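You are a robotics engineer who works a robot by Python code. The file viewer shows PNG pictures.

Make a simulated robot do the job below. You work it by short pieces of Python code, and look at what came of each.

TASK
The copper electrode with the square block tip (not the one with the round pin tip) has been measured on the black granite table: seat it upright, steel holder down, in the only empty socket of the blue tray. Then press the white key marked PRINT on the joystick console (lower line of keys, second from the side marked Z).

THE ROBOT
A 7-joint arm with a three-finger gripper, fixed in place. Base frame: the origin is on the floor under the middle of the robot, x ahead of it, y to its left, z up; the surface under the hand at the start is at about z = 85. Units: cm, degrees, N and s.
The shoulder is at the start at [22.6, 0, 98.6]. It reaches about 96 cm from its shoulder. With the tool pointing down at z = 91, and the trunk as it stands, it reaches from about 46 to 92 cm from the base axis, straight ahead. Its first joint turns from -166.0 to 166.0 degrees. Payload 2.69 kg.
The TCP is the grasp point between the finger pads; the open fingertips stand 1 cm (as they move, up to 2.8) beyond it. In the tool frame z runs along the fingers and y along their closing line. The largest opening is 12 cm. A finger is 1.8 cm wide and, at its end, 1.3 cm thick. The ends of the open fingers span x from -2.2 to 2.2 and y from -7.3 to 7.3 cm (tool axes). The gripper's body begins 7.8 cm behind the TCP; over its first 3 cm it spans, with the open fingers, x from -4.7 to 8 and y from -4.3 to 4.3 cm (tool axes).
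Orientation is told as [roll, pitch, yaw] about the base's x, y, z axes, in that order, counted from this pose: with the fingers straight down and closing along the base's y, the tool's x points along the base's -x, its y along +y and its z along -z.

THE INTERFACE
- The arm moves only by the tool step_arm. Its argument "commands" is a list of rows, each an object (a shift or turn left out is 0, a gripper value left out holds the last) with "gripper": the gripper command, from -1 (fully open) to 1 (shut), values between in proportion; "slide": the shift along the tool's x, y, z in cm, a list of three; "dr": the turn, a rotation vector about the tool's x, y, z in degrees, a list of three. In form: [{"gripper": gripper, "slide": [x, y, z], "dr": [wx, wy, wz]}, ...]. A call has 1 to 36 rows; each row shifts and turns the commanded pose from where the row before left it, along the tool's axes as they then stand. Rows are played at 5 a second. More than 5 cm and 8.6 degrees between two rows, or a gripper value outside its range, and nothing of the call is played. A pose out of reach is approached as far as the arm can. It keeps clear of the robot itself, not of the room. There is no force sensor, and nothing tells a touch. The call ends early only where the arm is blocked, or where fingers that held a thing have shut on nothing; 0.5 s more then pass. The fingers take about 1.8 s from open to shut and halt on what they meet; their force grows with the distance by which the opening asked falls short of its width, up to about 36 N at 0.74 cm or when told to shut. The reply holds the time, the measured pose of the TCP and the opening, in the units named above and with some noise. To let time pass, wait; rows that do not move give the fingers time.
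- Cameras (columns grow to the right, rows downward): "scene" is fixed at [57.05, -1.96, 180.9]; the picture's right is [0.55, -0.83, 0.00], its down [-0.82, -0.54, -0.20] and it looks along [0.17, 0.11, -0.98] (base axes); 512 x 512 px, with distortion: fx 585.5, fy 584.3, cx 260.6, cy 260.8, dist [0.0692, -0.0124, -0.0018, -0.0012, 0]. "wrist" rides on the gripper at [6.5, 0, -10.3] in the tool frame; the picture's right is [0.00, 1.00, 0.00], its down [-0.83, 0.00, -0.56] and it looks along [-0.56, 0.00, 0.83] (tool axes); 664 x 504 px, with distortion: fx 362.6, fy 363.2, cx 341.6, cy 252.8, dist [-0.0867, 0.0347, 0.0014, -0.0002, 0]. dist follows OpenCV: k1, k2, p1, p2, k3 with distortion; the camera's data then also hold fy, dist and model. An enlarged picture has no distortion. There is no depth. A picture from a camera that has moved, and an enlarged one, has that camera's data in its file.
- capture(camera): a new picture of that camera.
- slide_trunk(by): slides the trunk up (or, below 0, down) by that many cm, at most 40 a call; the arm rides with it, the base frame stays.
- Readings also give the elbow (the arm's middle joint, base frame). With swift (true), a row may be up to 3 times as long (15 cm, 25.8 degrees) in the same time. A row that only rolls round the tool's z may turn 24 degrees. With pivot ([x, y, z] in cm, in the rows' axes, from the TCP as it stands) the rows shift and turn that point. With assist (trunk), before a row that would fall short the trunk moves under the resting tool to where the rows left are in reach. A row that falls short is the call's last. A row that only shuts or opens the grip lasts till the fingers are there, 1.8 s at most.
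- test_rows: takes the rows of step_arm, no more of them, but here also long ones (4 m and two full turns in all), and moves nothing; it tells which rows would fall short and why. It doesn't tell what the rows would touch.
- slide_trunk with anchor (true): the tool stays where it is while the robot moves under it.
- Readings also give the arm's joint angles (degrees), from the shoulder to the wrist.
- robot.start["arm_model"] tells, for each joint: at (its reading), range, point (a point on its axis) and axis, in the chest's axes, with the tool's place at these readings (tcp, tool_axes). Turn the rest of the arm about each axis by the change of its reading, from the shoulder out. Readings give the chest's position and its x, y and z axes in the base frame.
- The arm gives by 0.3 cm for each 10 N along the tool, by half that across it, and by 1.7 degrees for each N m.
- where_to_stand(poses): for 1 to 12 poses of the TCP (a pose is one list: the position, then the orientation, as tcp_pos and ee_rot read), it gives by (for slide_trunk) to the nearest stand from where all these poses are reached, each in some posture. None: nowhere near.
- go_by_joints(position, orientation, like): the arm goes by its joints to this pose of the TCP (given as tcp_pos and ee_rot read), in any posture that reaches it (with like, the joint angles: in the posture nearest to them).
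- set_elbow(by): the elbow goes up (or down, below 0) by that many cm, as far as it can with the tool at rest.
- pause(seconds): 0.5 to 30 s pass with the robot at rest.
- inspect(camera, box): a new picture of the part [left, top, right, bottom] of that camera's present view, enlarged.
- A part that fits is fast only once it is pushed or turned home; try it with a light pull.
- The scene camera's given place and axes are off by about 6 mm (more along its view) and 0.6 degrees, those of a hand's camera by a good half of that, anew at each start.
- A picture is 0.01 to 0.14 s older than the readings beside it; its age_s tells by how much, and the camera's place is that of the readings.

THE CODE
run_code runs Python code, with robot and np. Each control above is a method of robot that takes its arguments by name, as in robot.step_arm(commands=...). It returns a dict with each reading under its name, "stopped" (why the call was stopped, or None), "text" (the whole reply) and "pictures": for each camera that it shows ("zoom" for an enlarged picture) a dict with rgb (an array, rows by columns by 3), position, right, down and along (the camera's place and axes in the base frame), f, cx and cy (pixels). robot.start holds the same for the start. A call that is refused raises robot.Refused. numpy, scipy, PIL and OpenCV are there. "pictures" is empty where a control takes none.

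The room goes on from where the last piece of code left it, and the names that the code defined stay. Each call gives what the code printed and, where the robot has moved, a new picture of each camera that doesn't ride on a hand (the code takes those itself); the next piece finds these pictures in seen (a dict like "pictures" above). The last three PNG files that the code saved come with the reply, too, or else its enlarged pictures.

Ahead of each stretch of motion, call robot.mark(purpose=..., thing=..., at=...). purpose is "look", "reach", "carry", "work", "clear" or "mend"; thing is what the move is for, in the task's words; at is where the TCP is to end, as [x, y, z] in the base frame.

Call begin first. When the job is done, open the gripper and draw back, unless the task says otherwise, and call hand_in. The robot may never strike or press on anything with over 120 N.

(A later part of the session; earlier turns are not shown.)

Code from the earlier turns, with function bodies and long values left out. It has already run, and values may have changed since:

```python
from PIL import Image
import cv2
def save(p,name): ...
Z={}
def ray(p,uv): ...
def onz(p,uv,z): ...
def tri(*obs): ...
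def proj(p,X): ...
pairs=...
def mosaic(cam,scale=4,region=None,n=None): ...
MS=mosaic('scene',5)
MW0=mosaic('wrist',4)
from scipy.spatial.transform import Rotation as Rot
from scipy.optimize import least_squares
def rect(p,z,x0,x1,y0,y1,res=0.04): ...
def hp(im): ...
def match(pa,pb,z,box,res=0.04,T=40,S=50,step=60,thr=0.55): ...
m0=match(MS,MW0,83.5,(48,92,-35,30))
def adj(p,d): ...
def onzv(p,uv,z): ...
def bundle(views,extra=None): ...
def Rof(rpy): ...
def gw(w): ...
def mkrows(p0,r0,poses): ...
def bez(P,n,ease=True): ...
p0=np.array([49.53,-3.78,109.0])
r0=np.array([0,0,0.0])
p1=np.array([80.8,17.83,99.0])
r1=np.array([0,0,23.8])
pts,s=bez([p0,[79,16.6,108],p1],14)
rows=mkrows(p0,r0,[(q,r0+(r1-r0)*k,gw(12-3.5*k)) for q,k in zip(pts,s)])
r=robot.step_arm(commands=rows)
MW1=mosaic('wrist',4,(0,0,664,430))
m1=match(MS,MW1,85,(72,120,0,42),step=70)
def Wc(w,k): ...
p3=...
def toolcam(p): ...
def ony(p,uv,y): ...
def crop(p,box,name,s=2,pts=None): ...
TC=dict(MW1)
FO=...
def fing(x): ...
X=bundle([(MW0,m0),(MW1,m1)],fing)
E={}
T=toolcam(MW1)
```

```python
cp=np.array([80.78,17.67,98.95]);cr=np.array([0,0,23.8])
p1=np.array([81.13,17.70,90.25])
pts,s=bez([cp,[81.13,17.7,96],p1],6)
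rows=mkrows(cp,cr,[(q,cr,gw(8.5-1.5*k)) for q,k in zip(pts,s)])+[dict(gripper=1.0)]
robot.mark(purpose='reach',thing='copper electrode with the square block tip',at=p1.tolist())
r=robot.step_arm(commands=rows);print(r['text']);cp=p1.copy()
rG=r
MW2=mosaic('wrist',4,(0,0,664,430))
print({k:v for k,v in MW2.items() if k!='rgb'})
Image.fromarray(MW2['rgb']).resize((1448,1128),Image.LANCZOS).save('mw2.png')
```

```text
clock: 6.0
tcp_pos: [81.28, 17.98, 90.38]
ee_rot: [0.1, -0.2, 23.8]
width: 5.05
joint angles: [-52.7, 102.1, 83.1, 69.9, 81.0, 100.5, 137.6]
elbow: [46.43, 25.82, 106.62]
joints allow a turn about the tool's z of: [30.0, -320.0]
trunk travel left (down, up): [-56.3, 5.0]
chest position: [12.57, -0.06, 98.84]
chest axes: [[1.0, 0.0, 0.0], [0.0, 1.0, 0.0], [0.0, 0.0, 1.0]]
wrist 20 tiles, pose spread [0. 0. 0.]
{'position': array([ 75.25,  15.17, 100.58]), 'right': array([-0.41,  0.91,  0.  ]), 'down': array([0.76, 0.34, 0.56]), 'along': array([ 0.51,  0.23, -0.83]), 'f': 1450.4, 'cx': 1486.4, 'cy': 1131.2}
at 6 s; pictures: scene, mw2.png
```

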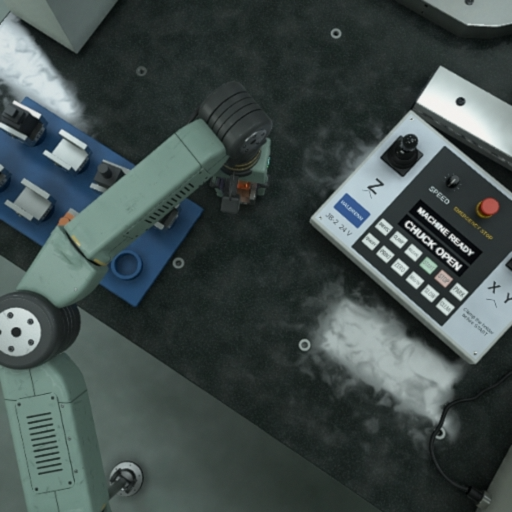

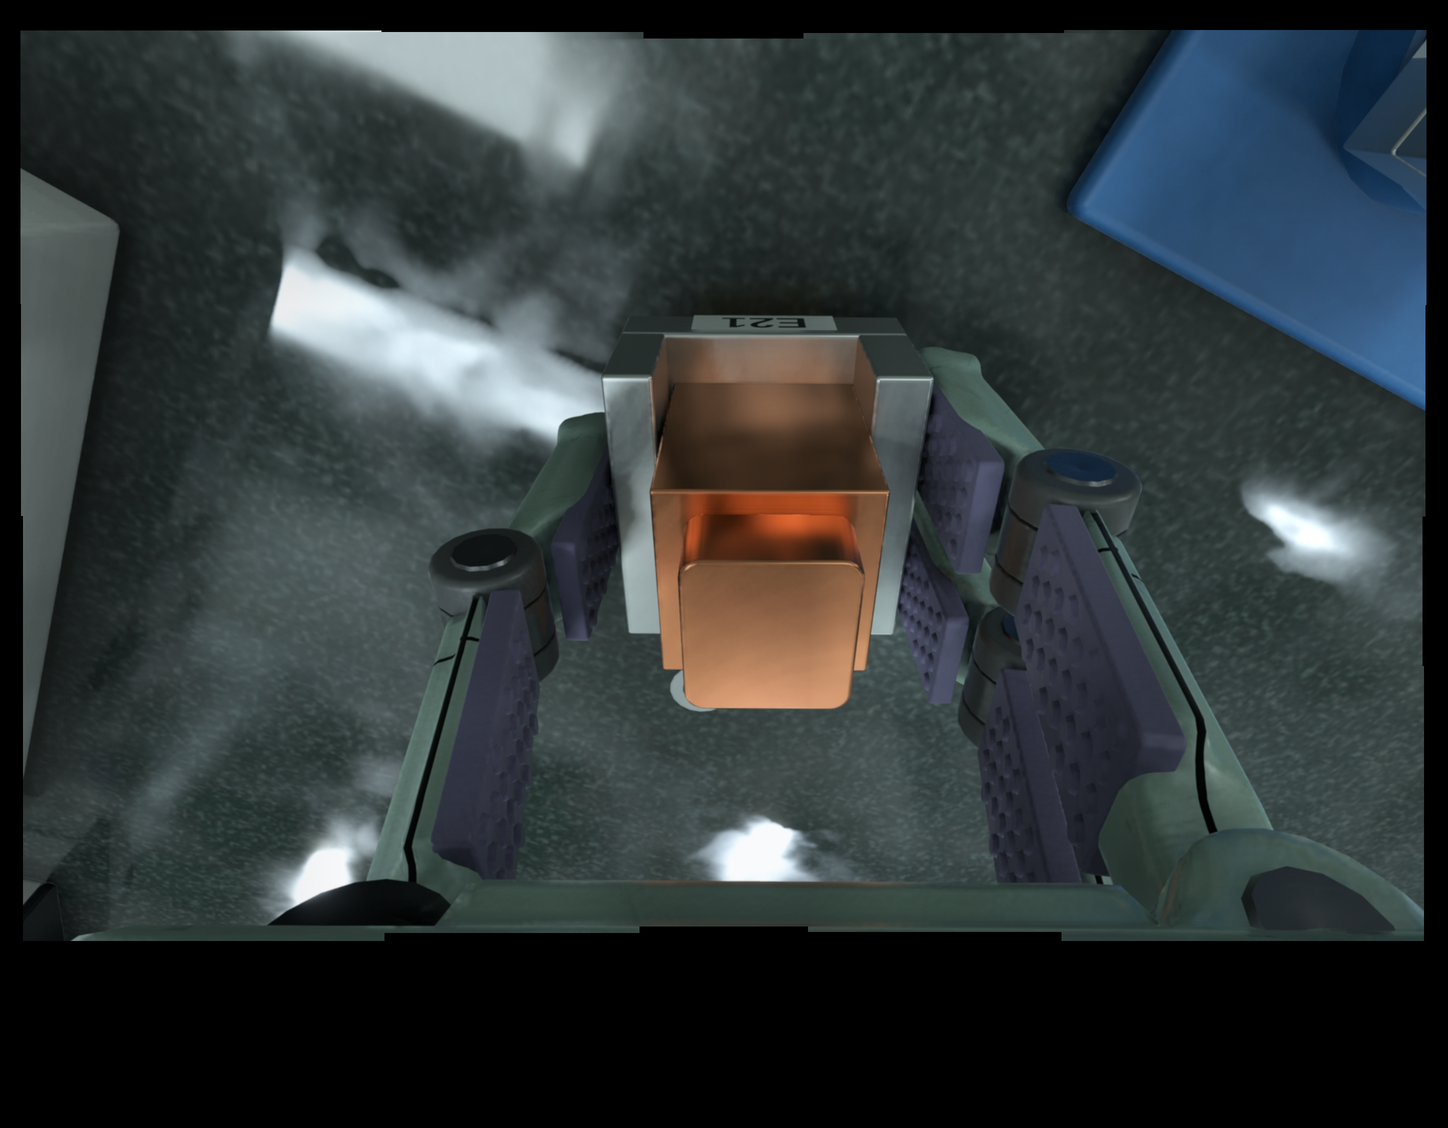

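```python
m2=match(MS,MW2,85,(72,105,3,38),step=50)
print(len(m2))
X=bundle([(MW0,m0),(MW1,m1),(MW2,m2)],fing)
T=toolcam(MW2)
# holder model: origin at base bottom centre; x toward label, y to +tool y, z down
HM=np.array([[2.5,2.5,-3.2],[2.5,-2.5,-3.2],[-2.5,2.5,-3.2],[-2.5,-2.5,-3.2],[2.5,2.5,0],[2.5,-2.5,0],[1.6,1.6,-5.17],[1.6,-1.6,-5.17],[-1.6,1.6,-5.17],[-1.6,-1.6,-5.17]])
uv2=2*np.array([(932.5,378),(602.5,376.5),(893,634),(628.5,632),(901,318),(627,317),(888.5,491.5),(651,490.5),(866,669.5),(663.5,668.5)])+.5
def inhand(uv):
    f=lambda x:(proj(T,HM@Rot.from_rotvec(np.radians(x[3:])).as_matrix().T+x[:3])-uv).ravel()
    s=least_squares(f,[0,0,3.5,0,0,0]);print('in hand',s.x,'res',s.fun);return s.x
H=inhand(uv2)
# socket rim fit
Ss=adj(Z['sock'],X[:6]);Ws=Wc(Z['wsock'],0)
so=np.array([(277.5,333),(397.5,334),(337,274),(338,393.5)]);si=np.array([(290,333),(384,334),(337,287),(338,379)])
wo=np.array([(313,313),(360,277),(420,247),(475,236),(520,245),(548,268),(559,300),(548,345),(520,390),(483,424)])
wi=np.array([(335,329),(372,299),(420,275),(460,268),(500,276),(523,295),(530,320),(520,352),(497,387),(467,413)])
def f(x):
    return np.concatenate([np.linalg.norm(onzv(p,u,x[2])[:,:2]-x[:2],axis=1)-R for p,u,R in[(Ss,so,x[3]),(Ss,si,x[4]),(Ws,wo,x[3]),(Ws,wi,x[4])]])
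s=least_squares(f,[60,26.5,87,2.5,1.9]);print(s.x,s.fun);SK=s.x
Sm=adj(MS,X[:6])
print('tray corner',tri((Sm,(2*508,2*523)),(Wc(MW1,1),(2*958,2*178)),(Wc(MW2,2),(2*1074,2*206))))
print('ref wall top',tri((Sm,(2*447,2*514)),(Wc(MW1,1),(2*1191,2*106))),'base bottom',tri((Sm,(2*455,2*523)),(Wc(MW1,1),(2*1110,2*136)),(Wc(MW2,2),(2*1344,2*147))))
print('ball',[onz(Sm,(2*383,2*504),z) for z in (94,96,98)],'pin',[onz(Sm,(2*166,2*555),z) for z in (94,96,98)])
print('E15 corners',[onz(Sm,(2*u,2*v),90.8) for u,v in[(184,522),(246,563),(134,583),(198,626)]])
```

```text
45
scene [-0.28 -0.33 -0.23 -0.53  0.08  0.41] [0.12 0.15 0.2  0.08 0.07 0.09] 
wrist [-0.34  0.12  0.09 -0.25 -0.1  -0.11] [0.03 0.11 0.16 0.06 0.07 0.09] 
z 84.7331453763496 0.19481746228486133 rms 0.32276958586507076
[[-0.02 -0.03  0.02  0.02  0.04 -0.05]
 [ 0.01  0.02  0.06  0.03 -0.02 -0.01]
 [-0.    0.01 -0.1  -0.09 -0.03  0.05]]
in hand [ 0.1   0.01  3.54 -0.09  0.08  0.24] res [ 2.88 -1.53 -2.06 -2.55  1.16  1.17  1.33  1.85 -7.38 -0.26  5.6  -1.46
 -0.49  1.84  0.    0.92 -2.5   0.25  1.62 -0.28]
[59.96 26.34 87.02  2.48  1.93] [ 0.    0.02  0.03  0.06  0.04  0.01  0.03  0.01  0.03 -0.01  0.02  0.05
  0.02 -0.01 -0.02 -0.07 -0.06 -0.05 -0.05 -0.07 -0.04 -0.03 -0.02  0.02
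  0.05  0.01  0.03  0.01]
tray corner (array([74.85, 21.58, 85.28]), [0.02, 0.03, 0.03])
ref wall top (array([71.95, 23.41, 91.99]), [0.12, 0.12]) base bottom (array([72.5 , 23.99, 87.5 ]), [0.04, 0.08, 0.05])
ball [array([70.05, 26.64, 94.  ]), array([69.75, 25.99, 96.  ]), array([69.46, 25.35, 98.  ])] pin [array([60.11, 35.95, 94.  ]), array([60.04, 35.09, 96.  ]), array([59.97, 34.23, 98.  ])]
E15 corners [array([62.6 , 37.67, 90.8 ]), array([62.57, 32.75, 90.8 ]), array([57.64, 37.94, 90.8 ]), array([57.6 , 32.87, 90.8 ])]
at 6 s; pictures: none, as the robot has not moved
```

```python
print('tray',[onz(Sm,(2*u,2*v),85.3) for u,v in[(508,523),(342,766),(76,248)]])
# shank radius from first wrist zoom
We=Wc(Z['wel'],0)
c=np.mean([tri((adj(Z['el'],X[:6]),pairs[k][0]),(We,pairs[k][1]),(Wc(MW1,1),2*np.array(p3[k])+.5))[0] for k in p3 if 'outer' in k],0)
print(c,[np.linalg.norm(onz(We,u,X[12])[:2]-c[:2]).round(2) for u in[(200,103),(220,83),(255,72),(290,74),(306,84)]])
p1=np.array([59.9,26.3,94.3]);r1=np.array([0,0,90.])
pts,s=bez([cp,[81.13,17.7,103],[68,16,105],[59.9,26.3,104],p1],18)
ky=np.clip((s-.04)/.86,0,1)
rows=mkrows(cp,cr,[(q,cr+(r1-cr)*k,None) for q,k in zip(pts,ky)])
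for q,w in zip(pts,rows): print(q,round(np.linalg.norm(w['slide']),1),round(w['dr'][2],1),'to ball',np.linalg.norm(q[:2]-[70,26.3]).round(1),'bottom',(q[2]-5.55).round(1))
print(robot.test_rows(commands=rows+[dict(slide=[0,0,3.5])])['text'])
```

```text
tray [array([74.86, 21.57, 85.3 ]), array([55.21, 21.44, 85.3 ]), array([74.9 , 58.37, 85.3 ])]
[81.19 17.74 89.91] [np.float64(1.41), np.float64(1.45), np.float64(1.42), np.float64(1.49), np.float64(1.52)]
[81.13 17.7  90.52] 0.3 0.0 to ball 14.1 bottom 85.0
[81.09 17.7  91.32] 0.8 0.0 to ball 14.0 bottom 85.8
[80.95 17.68 92.61] 1.3 -2.1 to ball 13.9 bottom 87.1
[80.55 17.66 94.33] 1.8 -3.8 to ball 13.6 bottom 88.8
[79.71 17.64 96.34] 2.2 -4.7 to ball 13.0 bottom 90.8
[78.27 17.69 98.41] 2.5 -5.5 to ball 11.9 bottom 92.9
[ 76.19  17.92 100.26] 2.8 -6.1 to ball 10.4 bottom 94.7
[ 73.62  18.44 101.66] 3.0 -6.5 to ball 8.7 bottom 96.1
[ 70.79  19.29 102.49] 3.1 -6.7 to ball 7.1 bottom 96.9
[ 67.96  20.46 102.71] 3.1 -6.7 to ball 6.2 bottom 97.2
[ 65.37  21.85 102.34] 3.0 -6.5 to ball 6.4 bottom 96.8
[ 63.19  23.31 101.39] 2.8 -6.1 to ball 7.4 bottom 95.8
[61.58 24.61 99.96] 2.5 -5.5 to ball 8.6 bottom 94.4
[60.58 25.55 98.26] 2.2 -4.7 to ball 9.4 bottom 92.7
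[60.11 26.06 96.64] 1.8 -1.3 to ball 9.9 bottom 91.1
[59.94 26.25 95.36] 1.3 0.0 to ball 10.1 bottom 89.8
[59.9  26.3  94.57] 0.8 0.0 to ball 10.1 bottom 89.0
[59.9 26.3 94.3] 0.3 0.0 to ball 10.1 bottom 88.8
every row is in reach
at 6 s; pictures: scene
```

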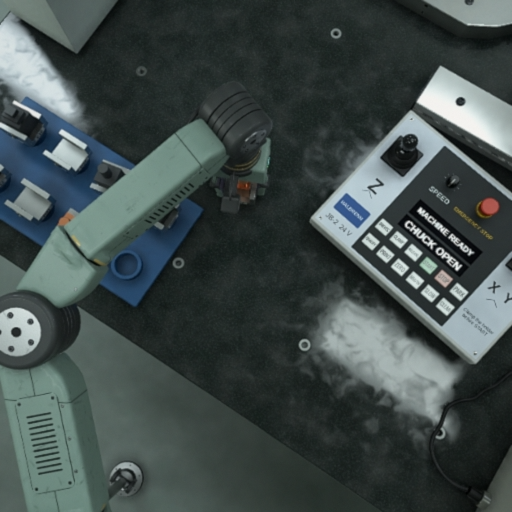

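```python
robot.mark(purpose='carry',thing='copper electrode with the square block tip, to the empty socket of the blue tray',at=[59.96,26.35,91.1])
r=robot.step_arm(commands=rows);print(r['text']);cp=p1.copy();cr=r1.copy()
MW3=mosaic('wrist',4,(0,0,664,430))
print({k:v for k,v in MW3.items() if k!='rgb'})
Image.fromarray(MW3['rgb']).resize((1448,1128),Image.LANCZOS).save('mw3.png')
save(robot.inspect(camera='scene',box=[40,180,190,330])['pictures']['zoom'],'s3.png')
```

```text
clock: 10.1
tcp_pos: [60.0, 26.43, 94.34]
ee_rot: [-0.2, -0.1, 90.0]
width: 5.05
joint angles: [-91.4, 108.7, 75.1, 104.7, 68.0, 98.7, 72.4]
elbow: [25.34, 33.96, 111.06]
joints allow a turn about the tool's z of: [100.0, -20.0]
trunk travel left (down, up): [-56.3, 5.0]
chest position: [12.61, -0.04, 98.79]
chest axes: [[1.0, 0.0, -0.0006], [0.0, 1.0, -0.0003], [0.0006, 0.0003, 1.0]]
wrist 20 tiles, pose spread [0. 0. 0.]
{'position': array([ 59.98,  19.95, 104.67]), 'right': array([-1.  , -0.01, -0.  ]), 'down': array([-0.01,  0.83,  0.56]), 'along': array([-0.  ,  0.56, -0.83]), 'f': 1450.4, 'cx': 1486.4, 'cy': 1131.2}
at 10 s; pictures: scene, mw3.png, s3.png
```

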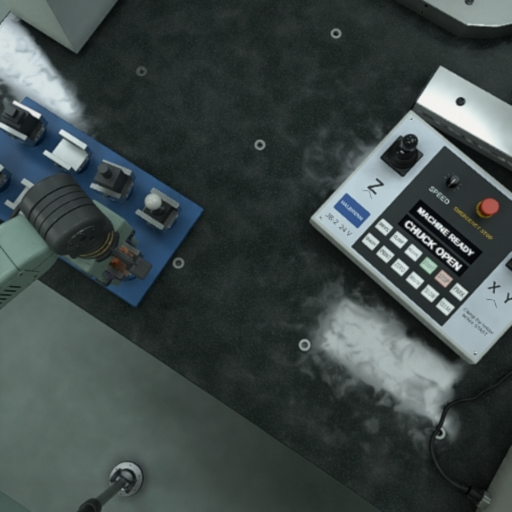

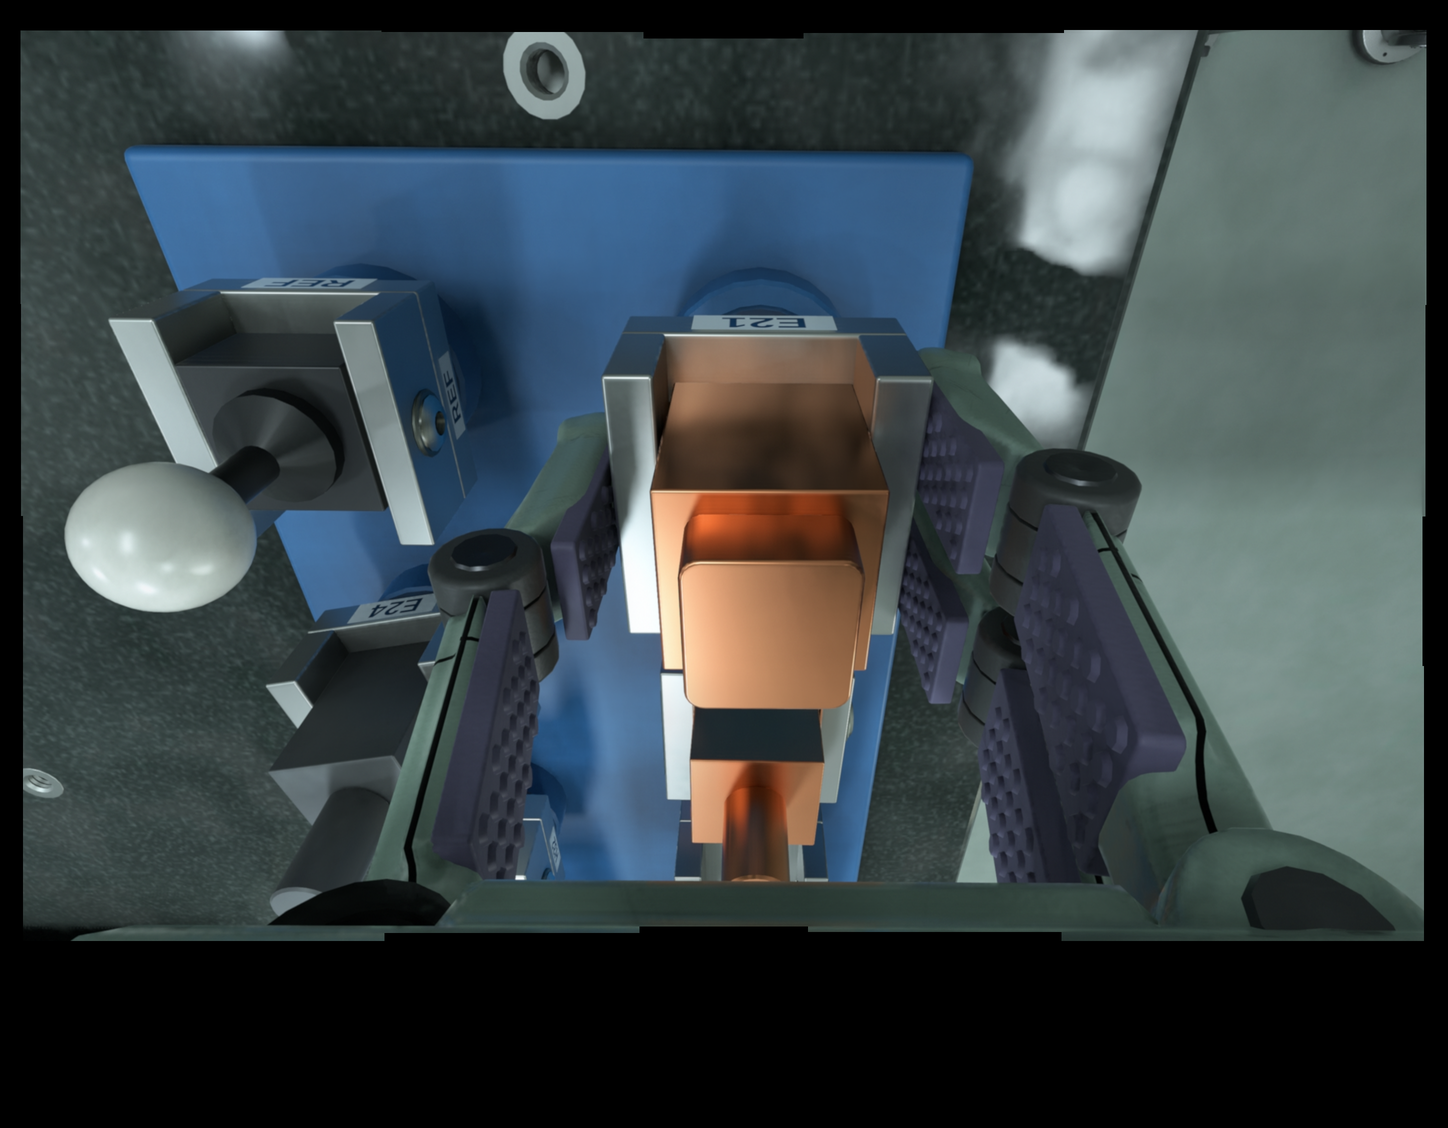

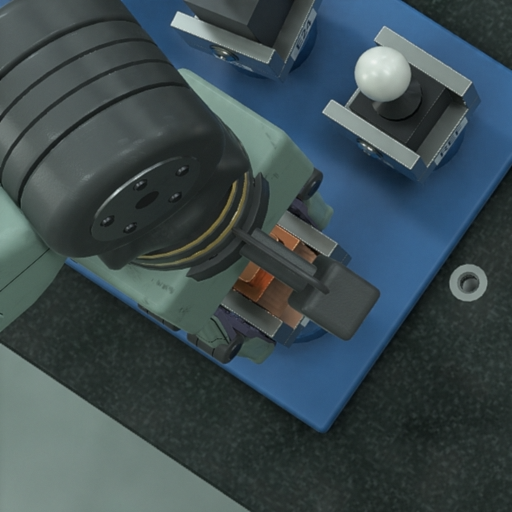

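```python
m3=match(Sm,adj(MW3,X[6:12]),X[12],(50,95,16,55),T=25,S=20,step=25)
print(len(m3))
if len(m3)>120: m3=m3[np.linspace(0,len(m3)-1,120).astype(int)]
X=bundle([(MW0,m0),(MW1,m1),(MW2,m2),(MW3,m3)],fing)
T=toolcam(MW2);H=inhand(uv2)
Sm=adj(MS,X[:6]);W3=Wc(MW3,3)
Ss=adj(Z['sock'],X[:6]);Ws=Wc(Z['wsock'],0)
o3=2*np.array([(683,312),(700,290),(730,273),(760,268),(790,274),(820,292),(836,312)])+.5
i3=2*np.array([(730,313),(760,306),(790,314)])+.5
def f(x):
    return np.concatenate([np.linalg.norm(onzv(p,u,x[2])[:,:2]-x[:2],axis=1)-R for p,u,R in[(Ss,so,x[3]),(Ss,si,x[4]),(Ws,wo,x[3]),(Ws,wi,x[4]),(W3,o3,x[3]),(W3,i3,x[4])]])
s=least_squares(f,[60,26.5,87,2.5,1.9]);print(s.x,s.fun);SK=s.x
def tool2base(W,P):
    A=np.stack([T['right'],T['down'],T['along']],1);B=np.stack([W['right'],W['down'],W['along']],1)
    return W['position']+B@A.T@(np.array(P)-T['position'])
print('holder base',tool2base(W3,H[:3]),'shank bottom',tool2base(W3,H[:3]+[0,0,2]),'tcp',tool2base(W3,[0,0,0]))
print('at grasp',tool2base(Wc(MW2,2),H[:3]),tool2base(Wc(MW2,2),[0,0,0]))
print('REF wall top',tri((Ss,(372,130)),(W3,(2*434,2*544))),tri((Ss,(472,196)),(W3,(2*372,2*323))),tri((Ss,(444,31)),(Wc(MW1,1),(2*1329,2*246))))
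a=np.linspace(0,2*np.pi,90)
ring=np.concatenate([np.stack([SK[0]+R*np.cos(a),SK[1]+R*np.sin(a),0*a+SK[2]],1) for R in SK[3:]])
crop(MW3,(1220,460,1850,800),'c.png',2,proj(W3,ring))
```

```text
195
scene [-0.37 -0.34 -0.27 -0.56  0.12  0.46] [0.1  0.12 0.2  0.07 0.06 0.08] 
wrist [-0.31  0.08  0.05 -0.24 -0.14 -0.08] [0.02 0.1  0.15 0.05 0.06 0.08] 
z 84.70726598832542 0.18955684819937066 rms 0.3248843222081312
[[-0.   -0.05  0.02  0.02  0.05 -0.03]
 [ 0.02  0.03  0.09  0.03 -0.01 -0.  ]
 [-0.    0.02 -0.06 -0.09 -0.02  0.06]
 [ 0.01 -0.01 -0.05  0.02 -0.   -0.02]]
in hand [ 0.16  0.02  3.53 -0.07  0.09  0.29] res [ 2.88 -1.53 -2.06 -2.55  1.16  1.17  1.33  1.85 -7.38 -0.26  5.6  -1.46
 -0.49  1.84  0.    0.92 -2.5   0.25  1.62 -0.28]
[59.94 26.37 87.    2.51  1.9 ] [-0.02 -0.02 -0.01  0.04  0.07  0.03  0.05  0.04  0.   -0.04 -0.    0.03
  0.   -0.03 -0.04 -0.1  -0.09 -0.09 -0.03 -0.05 -0.01  0.    0.01  0.05
  0.08  0.04  0.05  0.03 -0.03  0.08  0.13  0.14  0.1   0.02 -0.06 -0.12
 -0.11 -0.14]
holder base [59.96 26.27 90.88] shank bottom [59.96 26.27 88.88] tcp [59.96 26.43 94.41]
at grasp [81.04 17.79 86.83] [81.19 17.82 90.36]
REF wall top (array([67.41, 28.96, 90.71]), [0.01, 0.01]) (array([67.34, 23.94, 90.87]), [0.0, 0.0]) (array([72.46, 28.92, 90.73]), [0.04, 0.04])
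at 10 s; pictures: c.png
```

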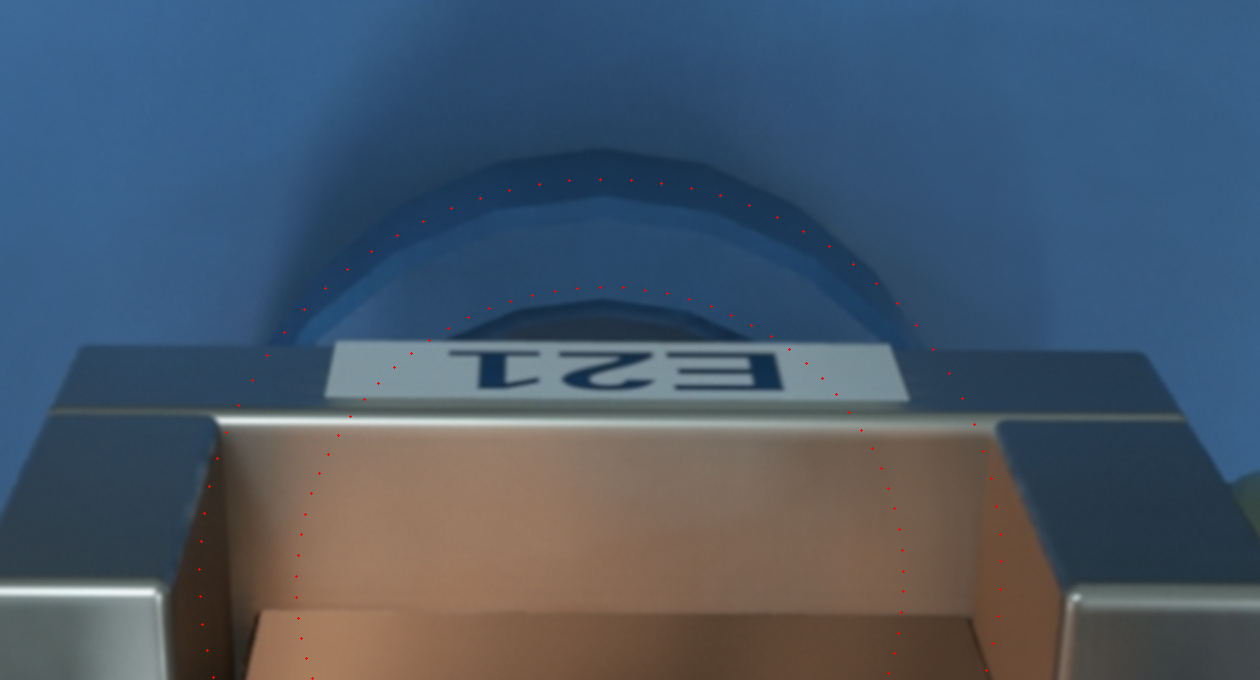

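```python
cv_=lambda u:(np.array(u,float)+.5)/2-.5+[1220,460]
o3=cv_([(298,338),(410,250),(495,212),(603,197),(710,213),(805,257),(900,340)]);i3=cv_([(450,338),(530,308),(602,299),(675,309),(755,340)])
s=least_squares(f,[60,26.5,87,2.5,1.9]);print(s.x,np.abs(s.fun).max());SK=s.x
d=SK[:2]-tool2base(W3,H[:3]+[0,0,2])[:2];print(d)
assert np.linalg.norm(d)<0.35
p1=cp+[d[0],d[1],-3.5]
pts=[cp+[d[0]*k,d[1]*k,-z] for k,z in[(.5,.3),(1,.95),(1,1.7),(1,2.4),(1,2.95),(1,3.3),(1,3.5)]]
r=robot.step_arm(commands=mkrows(cp,cr,[(q,cr,None) for q in pts]));print(r['text']);cp=p1.copy()
MW4=mosaic('wrist',4,(0,0,664,430))
print({k:v for k,v in MW4.items() if k!='rgb'})
Image.fromarray(MW4['rgb']).resize((1448,1128),Image.LANCZOS).save('mw4.png')
```

```text
[59.94 26.44 86.94  2.47  1.91] 0.11089485066168292
[-0.02  0.16]
clock: 11.7
tcp_pos: [59.92, 26.81, 91.18]
ee_rot: [-0.3, -0.2, 90.0]
width: 5.05
joint angles: [-92.0, 106.3, 77.8, 107.0, 71.0, 96.2, 72.0]
elbow: [24.76, 34.41, 109.47]
joints allow a turn about the tool's z of: [100.0, -50.0]
trunk travel left (down, up): [-56.3, 5.0]
chest position: [12.59, -0.05, 98.81]
chest axes: [[1.0, 0.0, -0.0002], [0.0, 1.0, -0.0001], [0.0002, 0.0001, 1.0]]
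wrist 20 tiles, pose spread [0. 0. 0.]
{'position': array([ 59.94,  20.12, 101.46]), 'right': array([-1.  , -0.01, -0.  ]), 'down': array([-0.01,  0.83,  0.56]), 'along': array([-0.  ,  0.56, -0.83]), 'f': 1450.4, 'cx': 1486.4, 'cy': 1131.2}
at 12 s; pictures: scene, mw4.png
```

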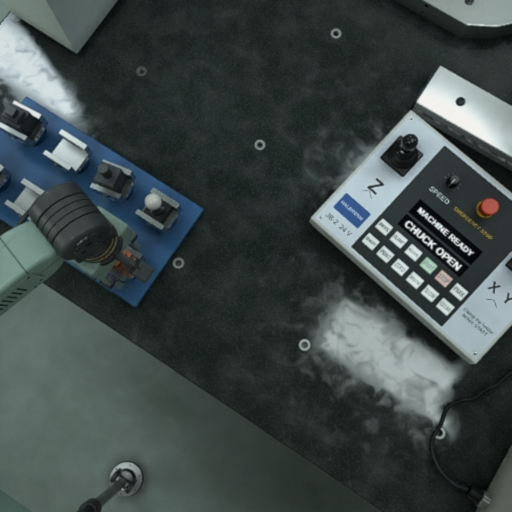

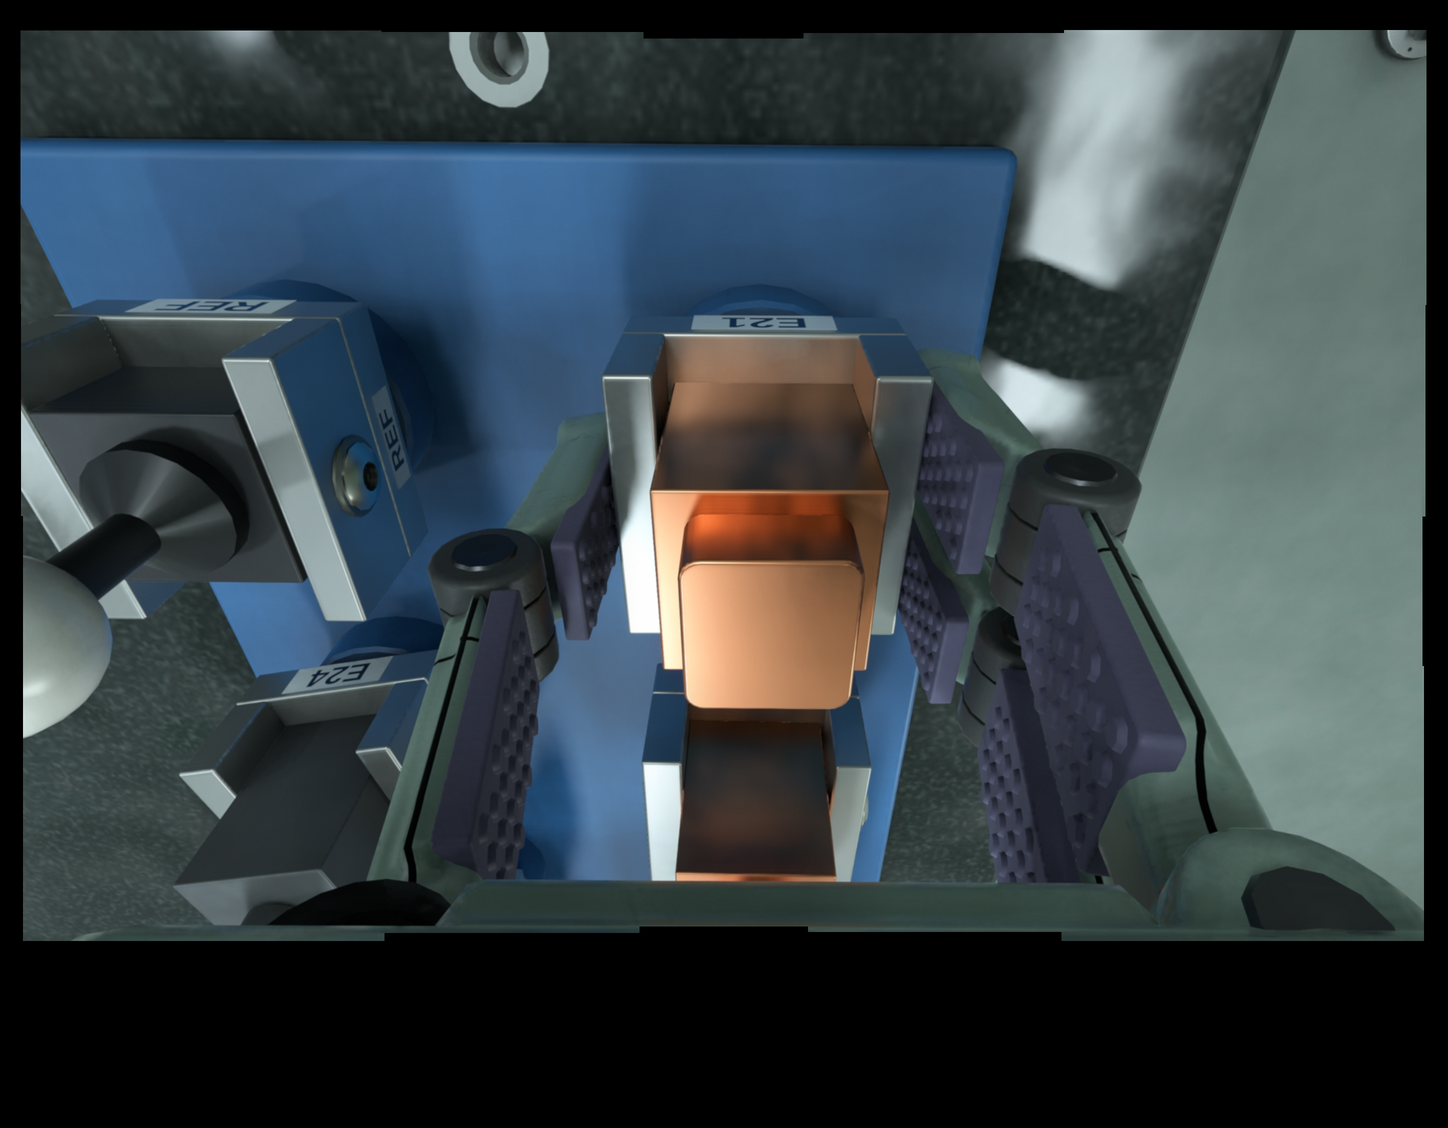

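```python
m4=match(Sm,adj(MW4,X[6:12]),X[12],(50,90,16,52),T=25,S=20,step=25);print(len(m4))
views=[(MW0,m0),(MW1,m1),(MW2,m2),(MW3,m3),(MW4,m4)]
X=bundle(views,fing)
T=toolcam(MW2);H=inhand(uv2);Sm=adj(MS,X[:6]);W3=Wc(MW3,3);W4=Wc(MW4,4);Ss=adj(Z['sock'],X[:6]);Ws=Wc(Z['wsock'],0)
print('socket',least_squares(f,[60,26.5,87,2.5,1.9]).x)
print('holder base',tool2base(W4,H[:3]),'wall top',tool2base(W4,H[:3]+[0,0,-3.2]),'tcp',tool2base(W4,[0,0,0]))
print('REF wall top',tri((Ss,(372,130)),(W3,(2*434,2*544)),(W4,(2*364,2*620))),tri((Ss,(472,196)),(W3,(2*372,2*323)),(W4,(2*271,2*360))))
print('REF base',tri((Ss,(487,213)),(W3,(2*431,2*281)),(W4,(2*359,2*302))))
Sk=adj(Z['keys'],X[:6]);Wk=Wc(Z['wkeys'],0);W0m=Wc(MW0,0)
kc=[tri((Sk,a),(Wk,b)) for a,b in[((106,213),(372,297)),((148,249),(265,287)),((177,214),(257,345)),((135,179),(361,356))]]
print(kc);KP=np.mean([k[0] for k in kc],0);print('PRINT',KP)
for n,a,b in[('QUALIFY',(926,603),(730,851)),('CLEAR',(1110,767),(487,824)),('PARK',(1144,729),(486,859)),('screwL',(801,544),(868,838.5)),('screwR',(1183,882),(353.5,778))]:
    print(n,tri((Sm,2*np.array(a)+.5),(W0m,2*np.array(b)+.5)))
print('screwL',tri((Sm,(1602.5,1088.5)),(W0m,(1736.5,1677.5)),(Wc(MW1,1),(318,422))))
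print('far corner',tri((Sm,(2*1024,2*280)),(Wc(MW1,1),(2*37,2*821))),'near corner',tri((Sm,(2*776,2*548)),(Wc(MW1,1),(2*228,2*197))))
print('joystick top',[onz(Sm,(2*1024,2*355),z) for z in(98,102)])
crop(MS,(1520,960,2160,1500),'c.png',2)
```

```text
82
scene [-0.38 -0.4  -0.23 -0.58  0.13  0.41] [0.1  0.11 0.2  0.06 0.06 0.07] 
wrist [-0.32  0.11  0.08 -0.25 -0.14 -0.12] [0.02 0.1  0.15 0.04 0.05 0.07] 
z 84.71686308343472 0.19006602768066566 rms 0.33744374491432416
[[-0.01 -0.04  0.02  0.02  0.05 -0.03]
 [ 0.01  0.02  0.08  0.04 -0.   -0.01]
 [-0.01  0.01 -0.08 -0.08 -0.01  0.06]
 [-0.01 -0.05 -0.08  0.04  0.01 -0.02]
 [ 0.01  0.05  0.04 -0.05 -0.05 -0.  ]]
in hand [ 0.12  0.01  3.54 -0.05  0.08  0.26] res [ 2.88 -1.53 -2.06 -2.55  1.16  1.17  1.33  1.85 -7.38 -0.26  5.6  -1.46
 -0.49  1.84  0.    0.92 -2.5   0.25  1.62 -0.28]
socket [59.96 26.42 86.94  2.47  1.91]
holder base [59.94 26.59 87.63] wall top [59.92 26.59 90.83] tcp [59.93 26.7  91.17]
REF wall top (array([67.43, 28.93, 90.74]), [0.0, 0.02, 0.02]) (array([67.37, 23.93, 90.82]), [0.01, 0.02, 0.02])
REF base (array([67.47, 23.91, 87.56]), [0.01, 0.02, 0.02])
[(array([82.38, -6.6 , 91.57]), [0.05, 0.05]), (array([82.03, -8.78, 91.59]), [0.01, 0.01]), (array([83.84, -9.02, 91.72]), [0.01, 0.01]), (array([84.14, -6.86, 91.77]), [0.03, 0.03])]
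PRINT [83.1  -7.81 91.66]
QUALIFY (array([83.68, -4.85, 91.58]), [0.01, 0.01])
CLEAR (array([ 80.96, -19.62,  91.68]), [0.03, 0.03])
PARK (array([ 84.05, -20.17,  91.98]), [0.01, 0.01])
screwL (array([82.72,  3.77, 91.3 ]), [0.02, 0.02])
screwR (array([ 77.41, -26.92,  91.18]), [0.03, 0.03])
screwL (array([82.76,  3.78, 91.27]), [0.04, 0.02, 0.02])
far corner (array([104.93,   0.95,  93.28]), [0.06, 0.06]) near corner (array([81.87,  5.01, 90.9 ]), [0.11, 0.11])
joystick top [array([98.14, -1.67, 98.  ]), array([ 96.17,  -1.65, 102.  ])]
at 12 s; pictures: c.png
```

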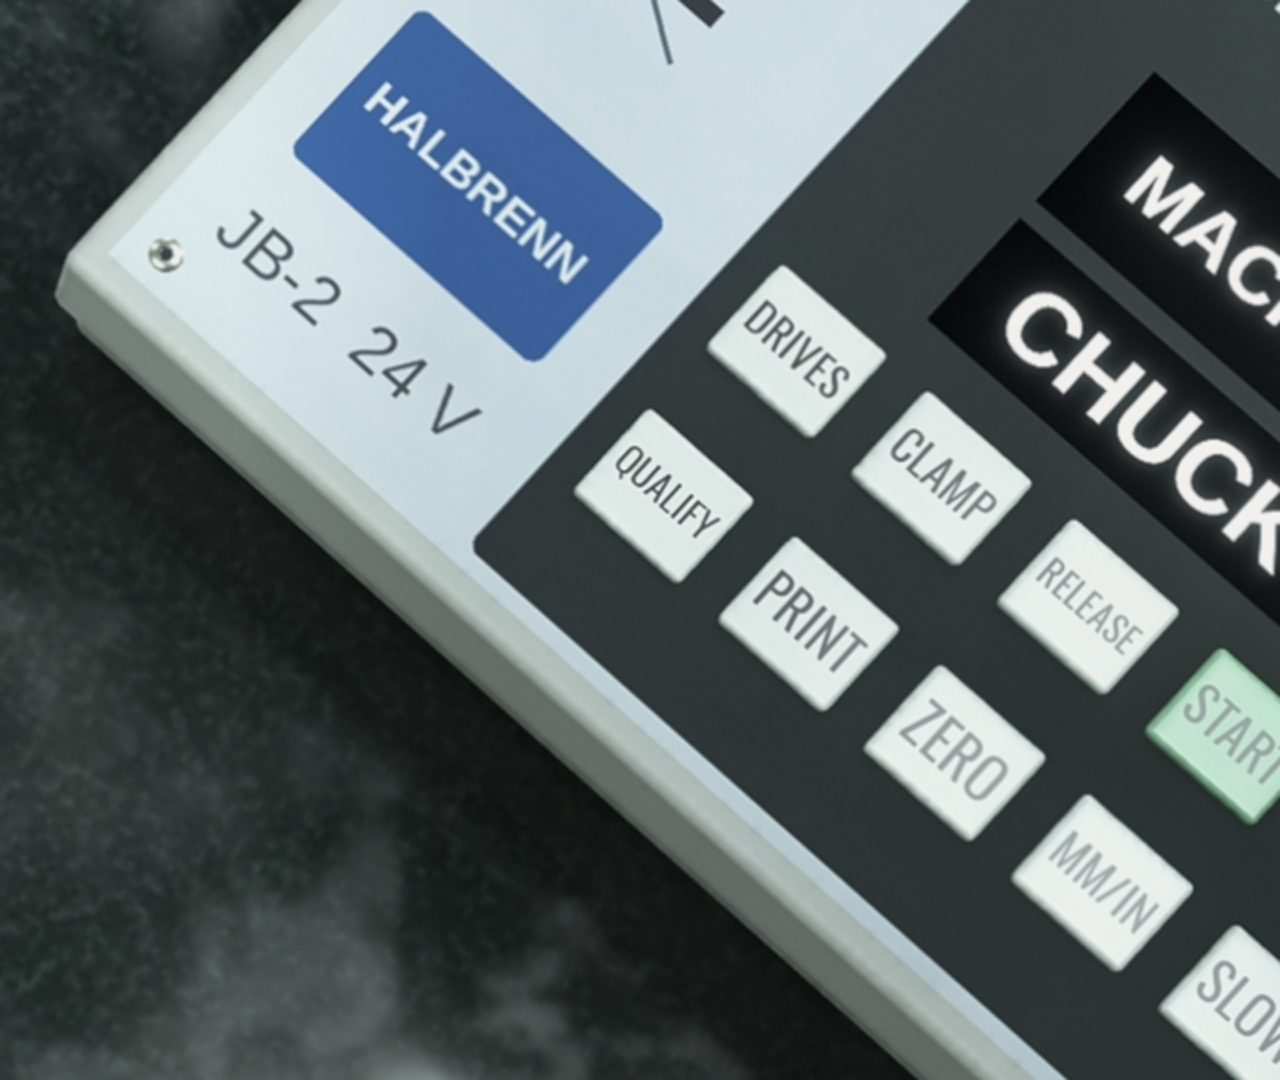

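```python
c0=cp+[.06,.12,.11]
r1=np.array([0,0,80.]);tip=np.array([0,-4.05,2.65])
p1=KP+[0,0,1.8]-Rof(r1)@tip;print(p1)
pts,s=bez([c0,c0+[0,0,10],c0+[0,-4,16],[p1[0],p1[1],106],p1],17)
ky=np.clip((s-.2)/.7,0,1)
rows=[dict(gripper=gw(7.0))]+mkrows(c0,cr,[(q,cr+(r1-cr)*k,None) for q,k in zip(pts,ky)])
for q,w in zip(pts,rows[1:]): print(q,round(np.linalg.norm(w['slide']),1))
t=robot.test_rows(commands=rows+[dict(slide=[0,0,2.6])])['text'];print(t)
assert 'every row is in reach' in t
robot.mark(purpose='clear',thing='copper electrode with the square block tip',at=c0.tolist())
r=robot.step_arm(commands=rows[:1]);print(r['text'])
assert r['width']>6.6
robot.mark(purpose='reach',thing='white key marked PRINT',at=p1.tolist())
r=robot.step_arm(commands=rows[1:]);print(r['text']);cp=p1.copy();cr=r1.copy()
MW5=mosaic('wrist',4,(0,0,664,430))
print({k:v for k,v in MW5.items() if k!='rgb'})
Image.fromarray(MW5['rgb']).resize((1448,1128),Image.LANCZOS).save('mw5.png')
Z['seated']=robot.inspect(camera='scene',box=[40,180,170,310])['pictures']['zoom'];save(Z['seated'],'s5.png')
Z['hover']=robot.inspect(camera='scene',box=[345,205,430,290])['pictures']['zoom'];save(Z['hover'],'s5b.png')
```

```text
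[79.11 -7.11 96.11]
[59.94 26.58 91.33] 0.4
[59.94 26.53 92.57] 1.2
[60.   26.28 94.57] 2.0
[60.3  25.44 97.14] 2.7
[61.14 23.54 99.74] 3.3
[ 62.61  20.6  101.73] 3.8
[ 64.52  17.06 103.  ] 4.2
[ 66.69  13.23 103.68] 4.5
[ 68.97   9.32 103.87] 4.5
[ 71.25   5.51 103.64] 4.5
[ 73.43   1.94 103.03] 4.2
[ 75.39  -1.24 102.09] 3.9
[ 77.04  -3.86 100.83] 3.3
[78.25 -5.77 99.31] 2.7
[78.91 -6.8  97.71] 2.0
[79.1  -7.09 96.53] 1.2
[79.11 -7.11 96.11] 0.4
every row is in reach
clock: 12.5
tcp_pos: [60.07, 26.73, 90.91]
ee_rot: [0.2, 0.0, 90.1]
width: 6.95
joint angles: [-91.7, 106.2, 78.2, 106.7, 70.9, 96.4, 72.1]
elbow: [25.5, 34.4, 109.35]
joints allow a turn about the tool's z of: [100.0, -50.0]
trunk travel left (down, up): [-56.3, 5.0]
chest position: [12.57, -0.06, 98.8]
chest axes: [[1.0, 0.0, 0.0], [0.0, 1.0, 0.0], [0.0, 0.0, 1.0]]
clock: 16.3
tcp_pos: [79.17, -7.19, 96.06]
ee_rot: [0.0, 0.2, 80.0]
width: 6.95
joint angles: [-34.3, 113.1, 86.1, 76.9, 68.0, 98.6, 54.9]
elbow: [52.21, 15.6, 113.0]
joints allow a turn about the tool's z of: [120.0, -230.0]
trunk travel left (down, up): [-56.3, 5.0]
chest position: [12.59, 0.03, 98.65]
chest axes: [[1.0, -0.0001, 0.0], [0.0001, 1.0, -0.0001], [0.0, 0.0001, 1.0]]
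wrist 20 tiles, pose spread [0. 0. 0.]
{'position': array([ 77.92, -13.59, 106.39]), 'right': array([-0.99,  0.17,  0.  ]), 'down': array([0.14, 0.82, 0.55]), 'along': array([ 0.09,  0.55, -0.83]), 'f': 1450.4, 'cx': 1486.4, 'cy': 1131.2}
at 16 s; pictures: scene, mw5.png, s5.png, s5b.png
```

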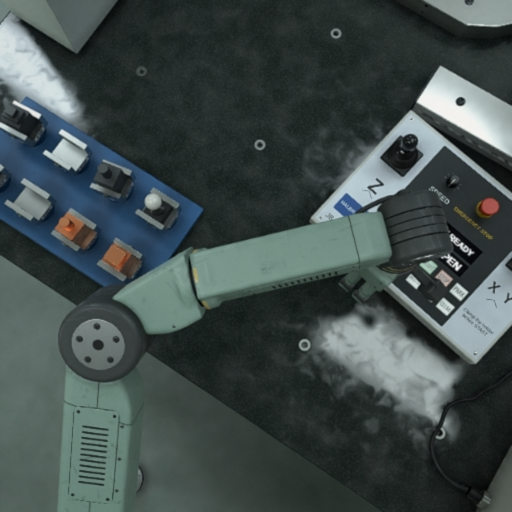

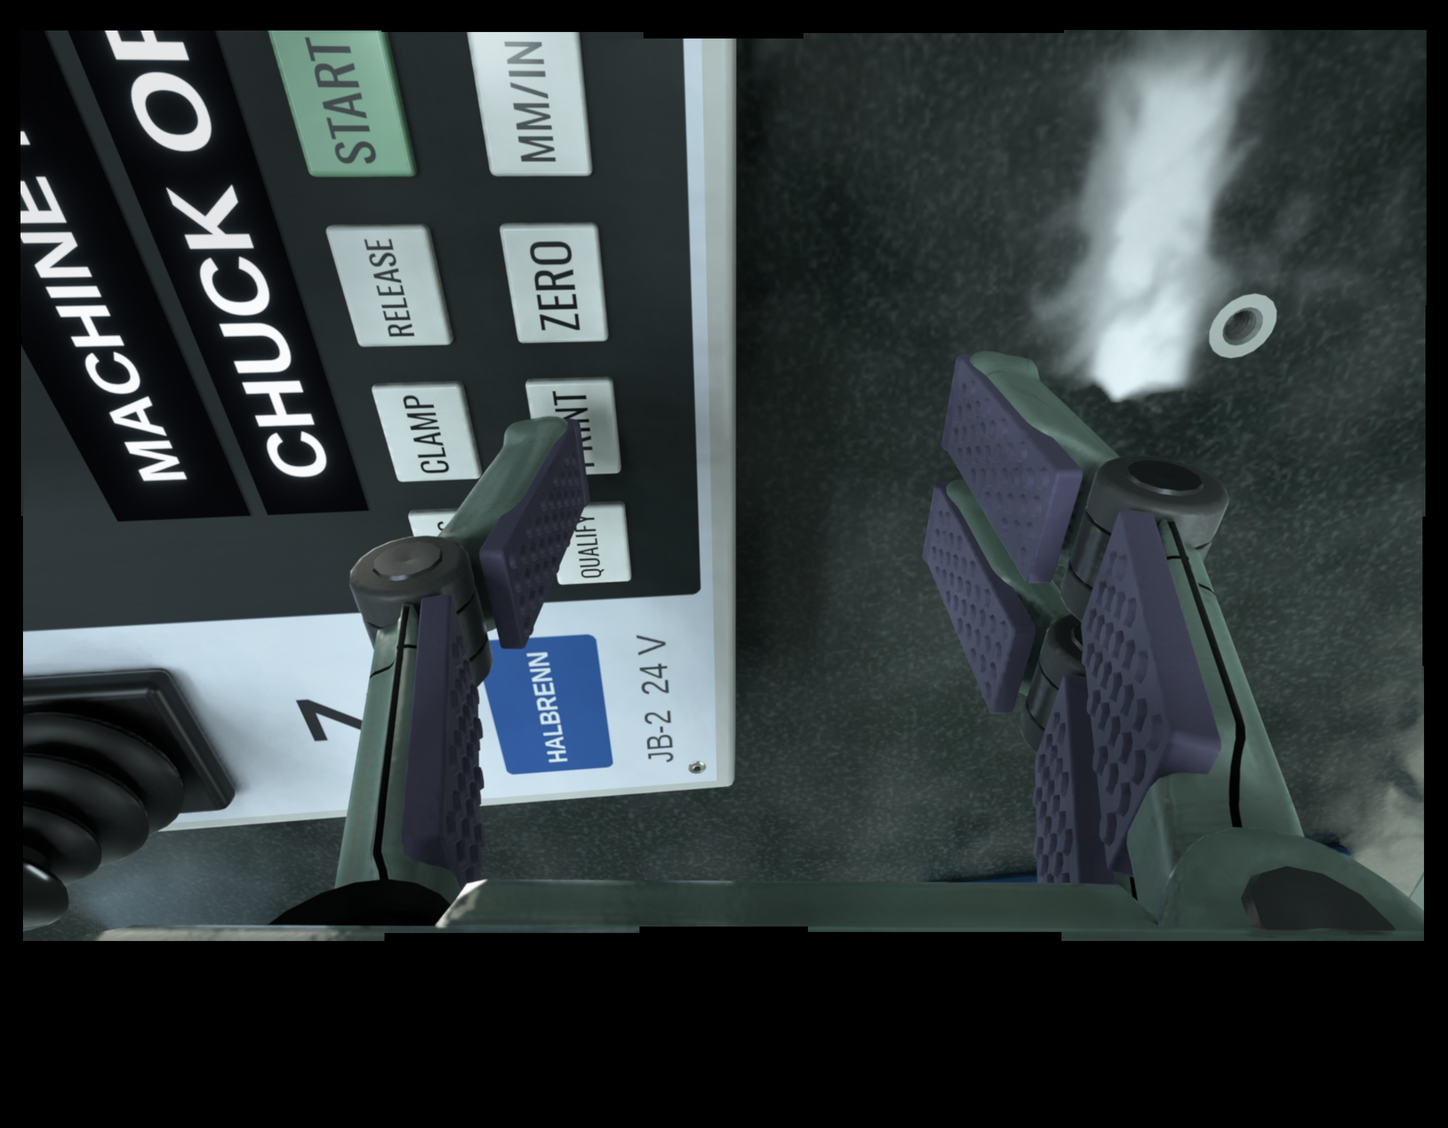

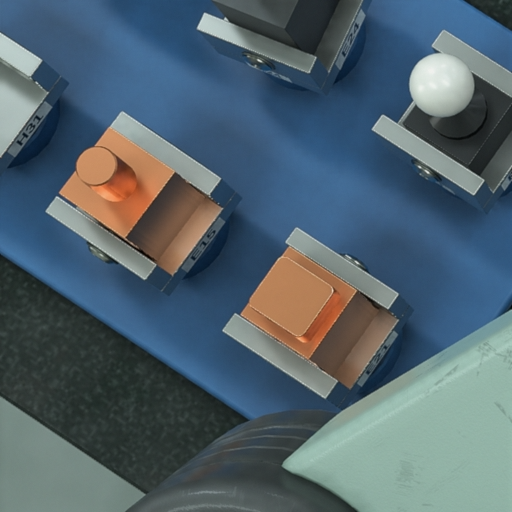

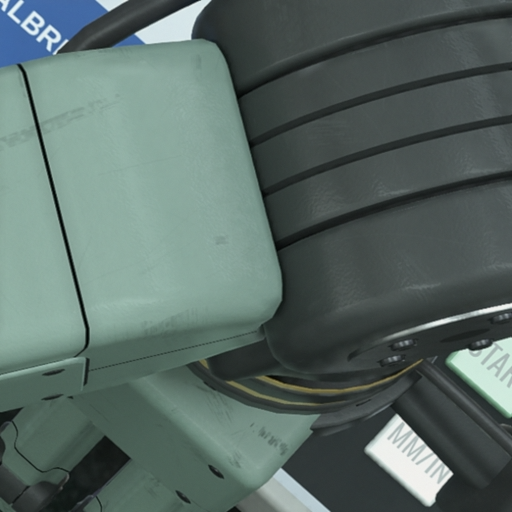

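```python
m5=match(Sm,adj(MW5,X[6:12]),X[12],(52,105,-15,25),T=30,S=20,step=50);print(len(m5))
views.append((MW5,m5))
X=bundle(views,fing)
T=toolcam(MW2);Sm=adj(MS,X[:6]);W5=Wc(MW5,5);Sk=adj(Z['keys'],X[:6]);Wk=Wc(Z['wkeys'],0);W0m=Wc(MW0,0)
def base2tool(W,P):
    A=np.stack([T['right'],T['down'],T['along']],1);B=np.stack([W['right'],W['down'],W['along']],1)
    return T['position']+A@B.T@(np.array(P)-W['position'])
for n,a,b,c in[('P near-left',(106,213),(372,297),(620,473)),('P near-right',(148,249),(265,287),(611,380)),('P far-right',(177,214),(257,345),(525,382)),('Z near-left',(163,263),(229,281),(607,342)),('Z far-left',(193,229),(219,341),(517,343))]:
    P,e=tri((Sk,a),(Wk,b),(W5,2*np.array(c)+.5));print(n,P,e,'tool',base2tool(W5,P))
P,e=tri((Sk,(7,184)),(Wk,(557,253)),(W5,(2*701,2*593)));print('panel corner',P,e,base2tool(W5,P))
KP=np.mean([tri((Sk,a),(Wk,b))[0] for a,b in[((106,213),(372,297)),((148,249),(265,287)),((177,214),(257,345)),((135,179),(361,356))]],0)
print('key',KP,base2tool(W5,KP),'tcp',tool2base(W5,[0,0,0]))
w=6.95
print([ony(T,2*np.array(u),-w/2) for u in[(579,421),(589,496)]],[ony(T,2*np.array(u),w/2) for u in[(958,357),(942,444),(935,487),(923,556)]])
print('back of tip',[onz(T,(2*505,2*428),z) for z in(2.3,2.6)])
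crop(MW5,(900,700,1350,1100),'c.png',3)
```

```text
89
scene [-0.35 -0.33 -0.25 -0.56  0.13  0.5 ] [0.09 0.1  0.19 0.05 0.05 0.06] 
wrist [-0.33  0.1   0.06 -0.26 -0.17 -0.04] [0.02 0.1  0.15 0.04 0.05 0.06] 
z 84.71470927126927 0.18627880134012317 rms 0.35443630202732973
[[ 0.   -0.07  0.01  0.04  0.05 -0.03]
 [-0.01  0.01  0.08  0.05 -0.01 -0.  ]
 [-0.03  0.   -0.08 -0.07 -0.02  0.06]
 [ 0.   -0.05 -0.08  0.04 -0.   -0.02]
 [ 0.02  0.05  0.05 -0.04 -0.06 -0.01]
 [-0.04  0.05 -0.   -0.02 -0.    0.01]]
P near-left [82.35 -6.65 91.57] [0.05, 0.04, 0.02] tool [-1.1  -3.16  4.52]
P near-right [81.97 -8.81 91.62] [0.02, 0.01, 0.02] tool [ 1.09 -3.15  4.48]
P far-right [83.76 -9.08 91.73] [0.03, 0.01, 0.03] tool [ 1.06 -4.96  4.37]
Z near-left [81.83 -9.58 91.57] [0.04, 0.02, 0.03] tool [ 1.88 -3.14  4.53]
Z far-left [83.6  -9.89 91.75] [0.01, 0.02, 0.0] tool [ 1.89 -4.94  4.35]
panel corner [81.3  -2.77 91.22] [0.02, 0.03, 0.01] [-4.75 -1.48  4.86]
key [83.05 -7.87 91.66] [-0.02 -4.06  4.43] tcp [79.05 -7.18 96.1 ]
[array([ 0.97, -3.48,  2.57]), array([-0.63, -3.47,  2.55])] [array([2.19, 3.48, 2.56]), array([0.46, 3.48, 2.66]), array([-0.47,  3.48,  2.65]), array([-2.16,  3.47,  2.69])]
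back of tip [array([ 0.94, -4.81,  2.3 ]), array([ 0.81, -4.91,  2.6 ])]
at 16 s; pictures: c.png
```

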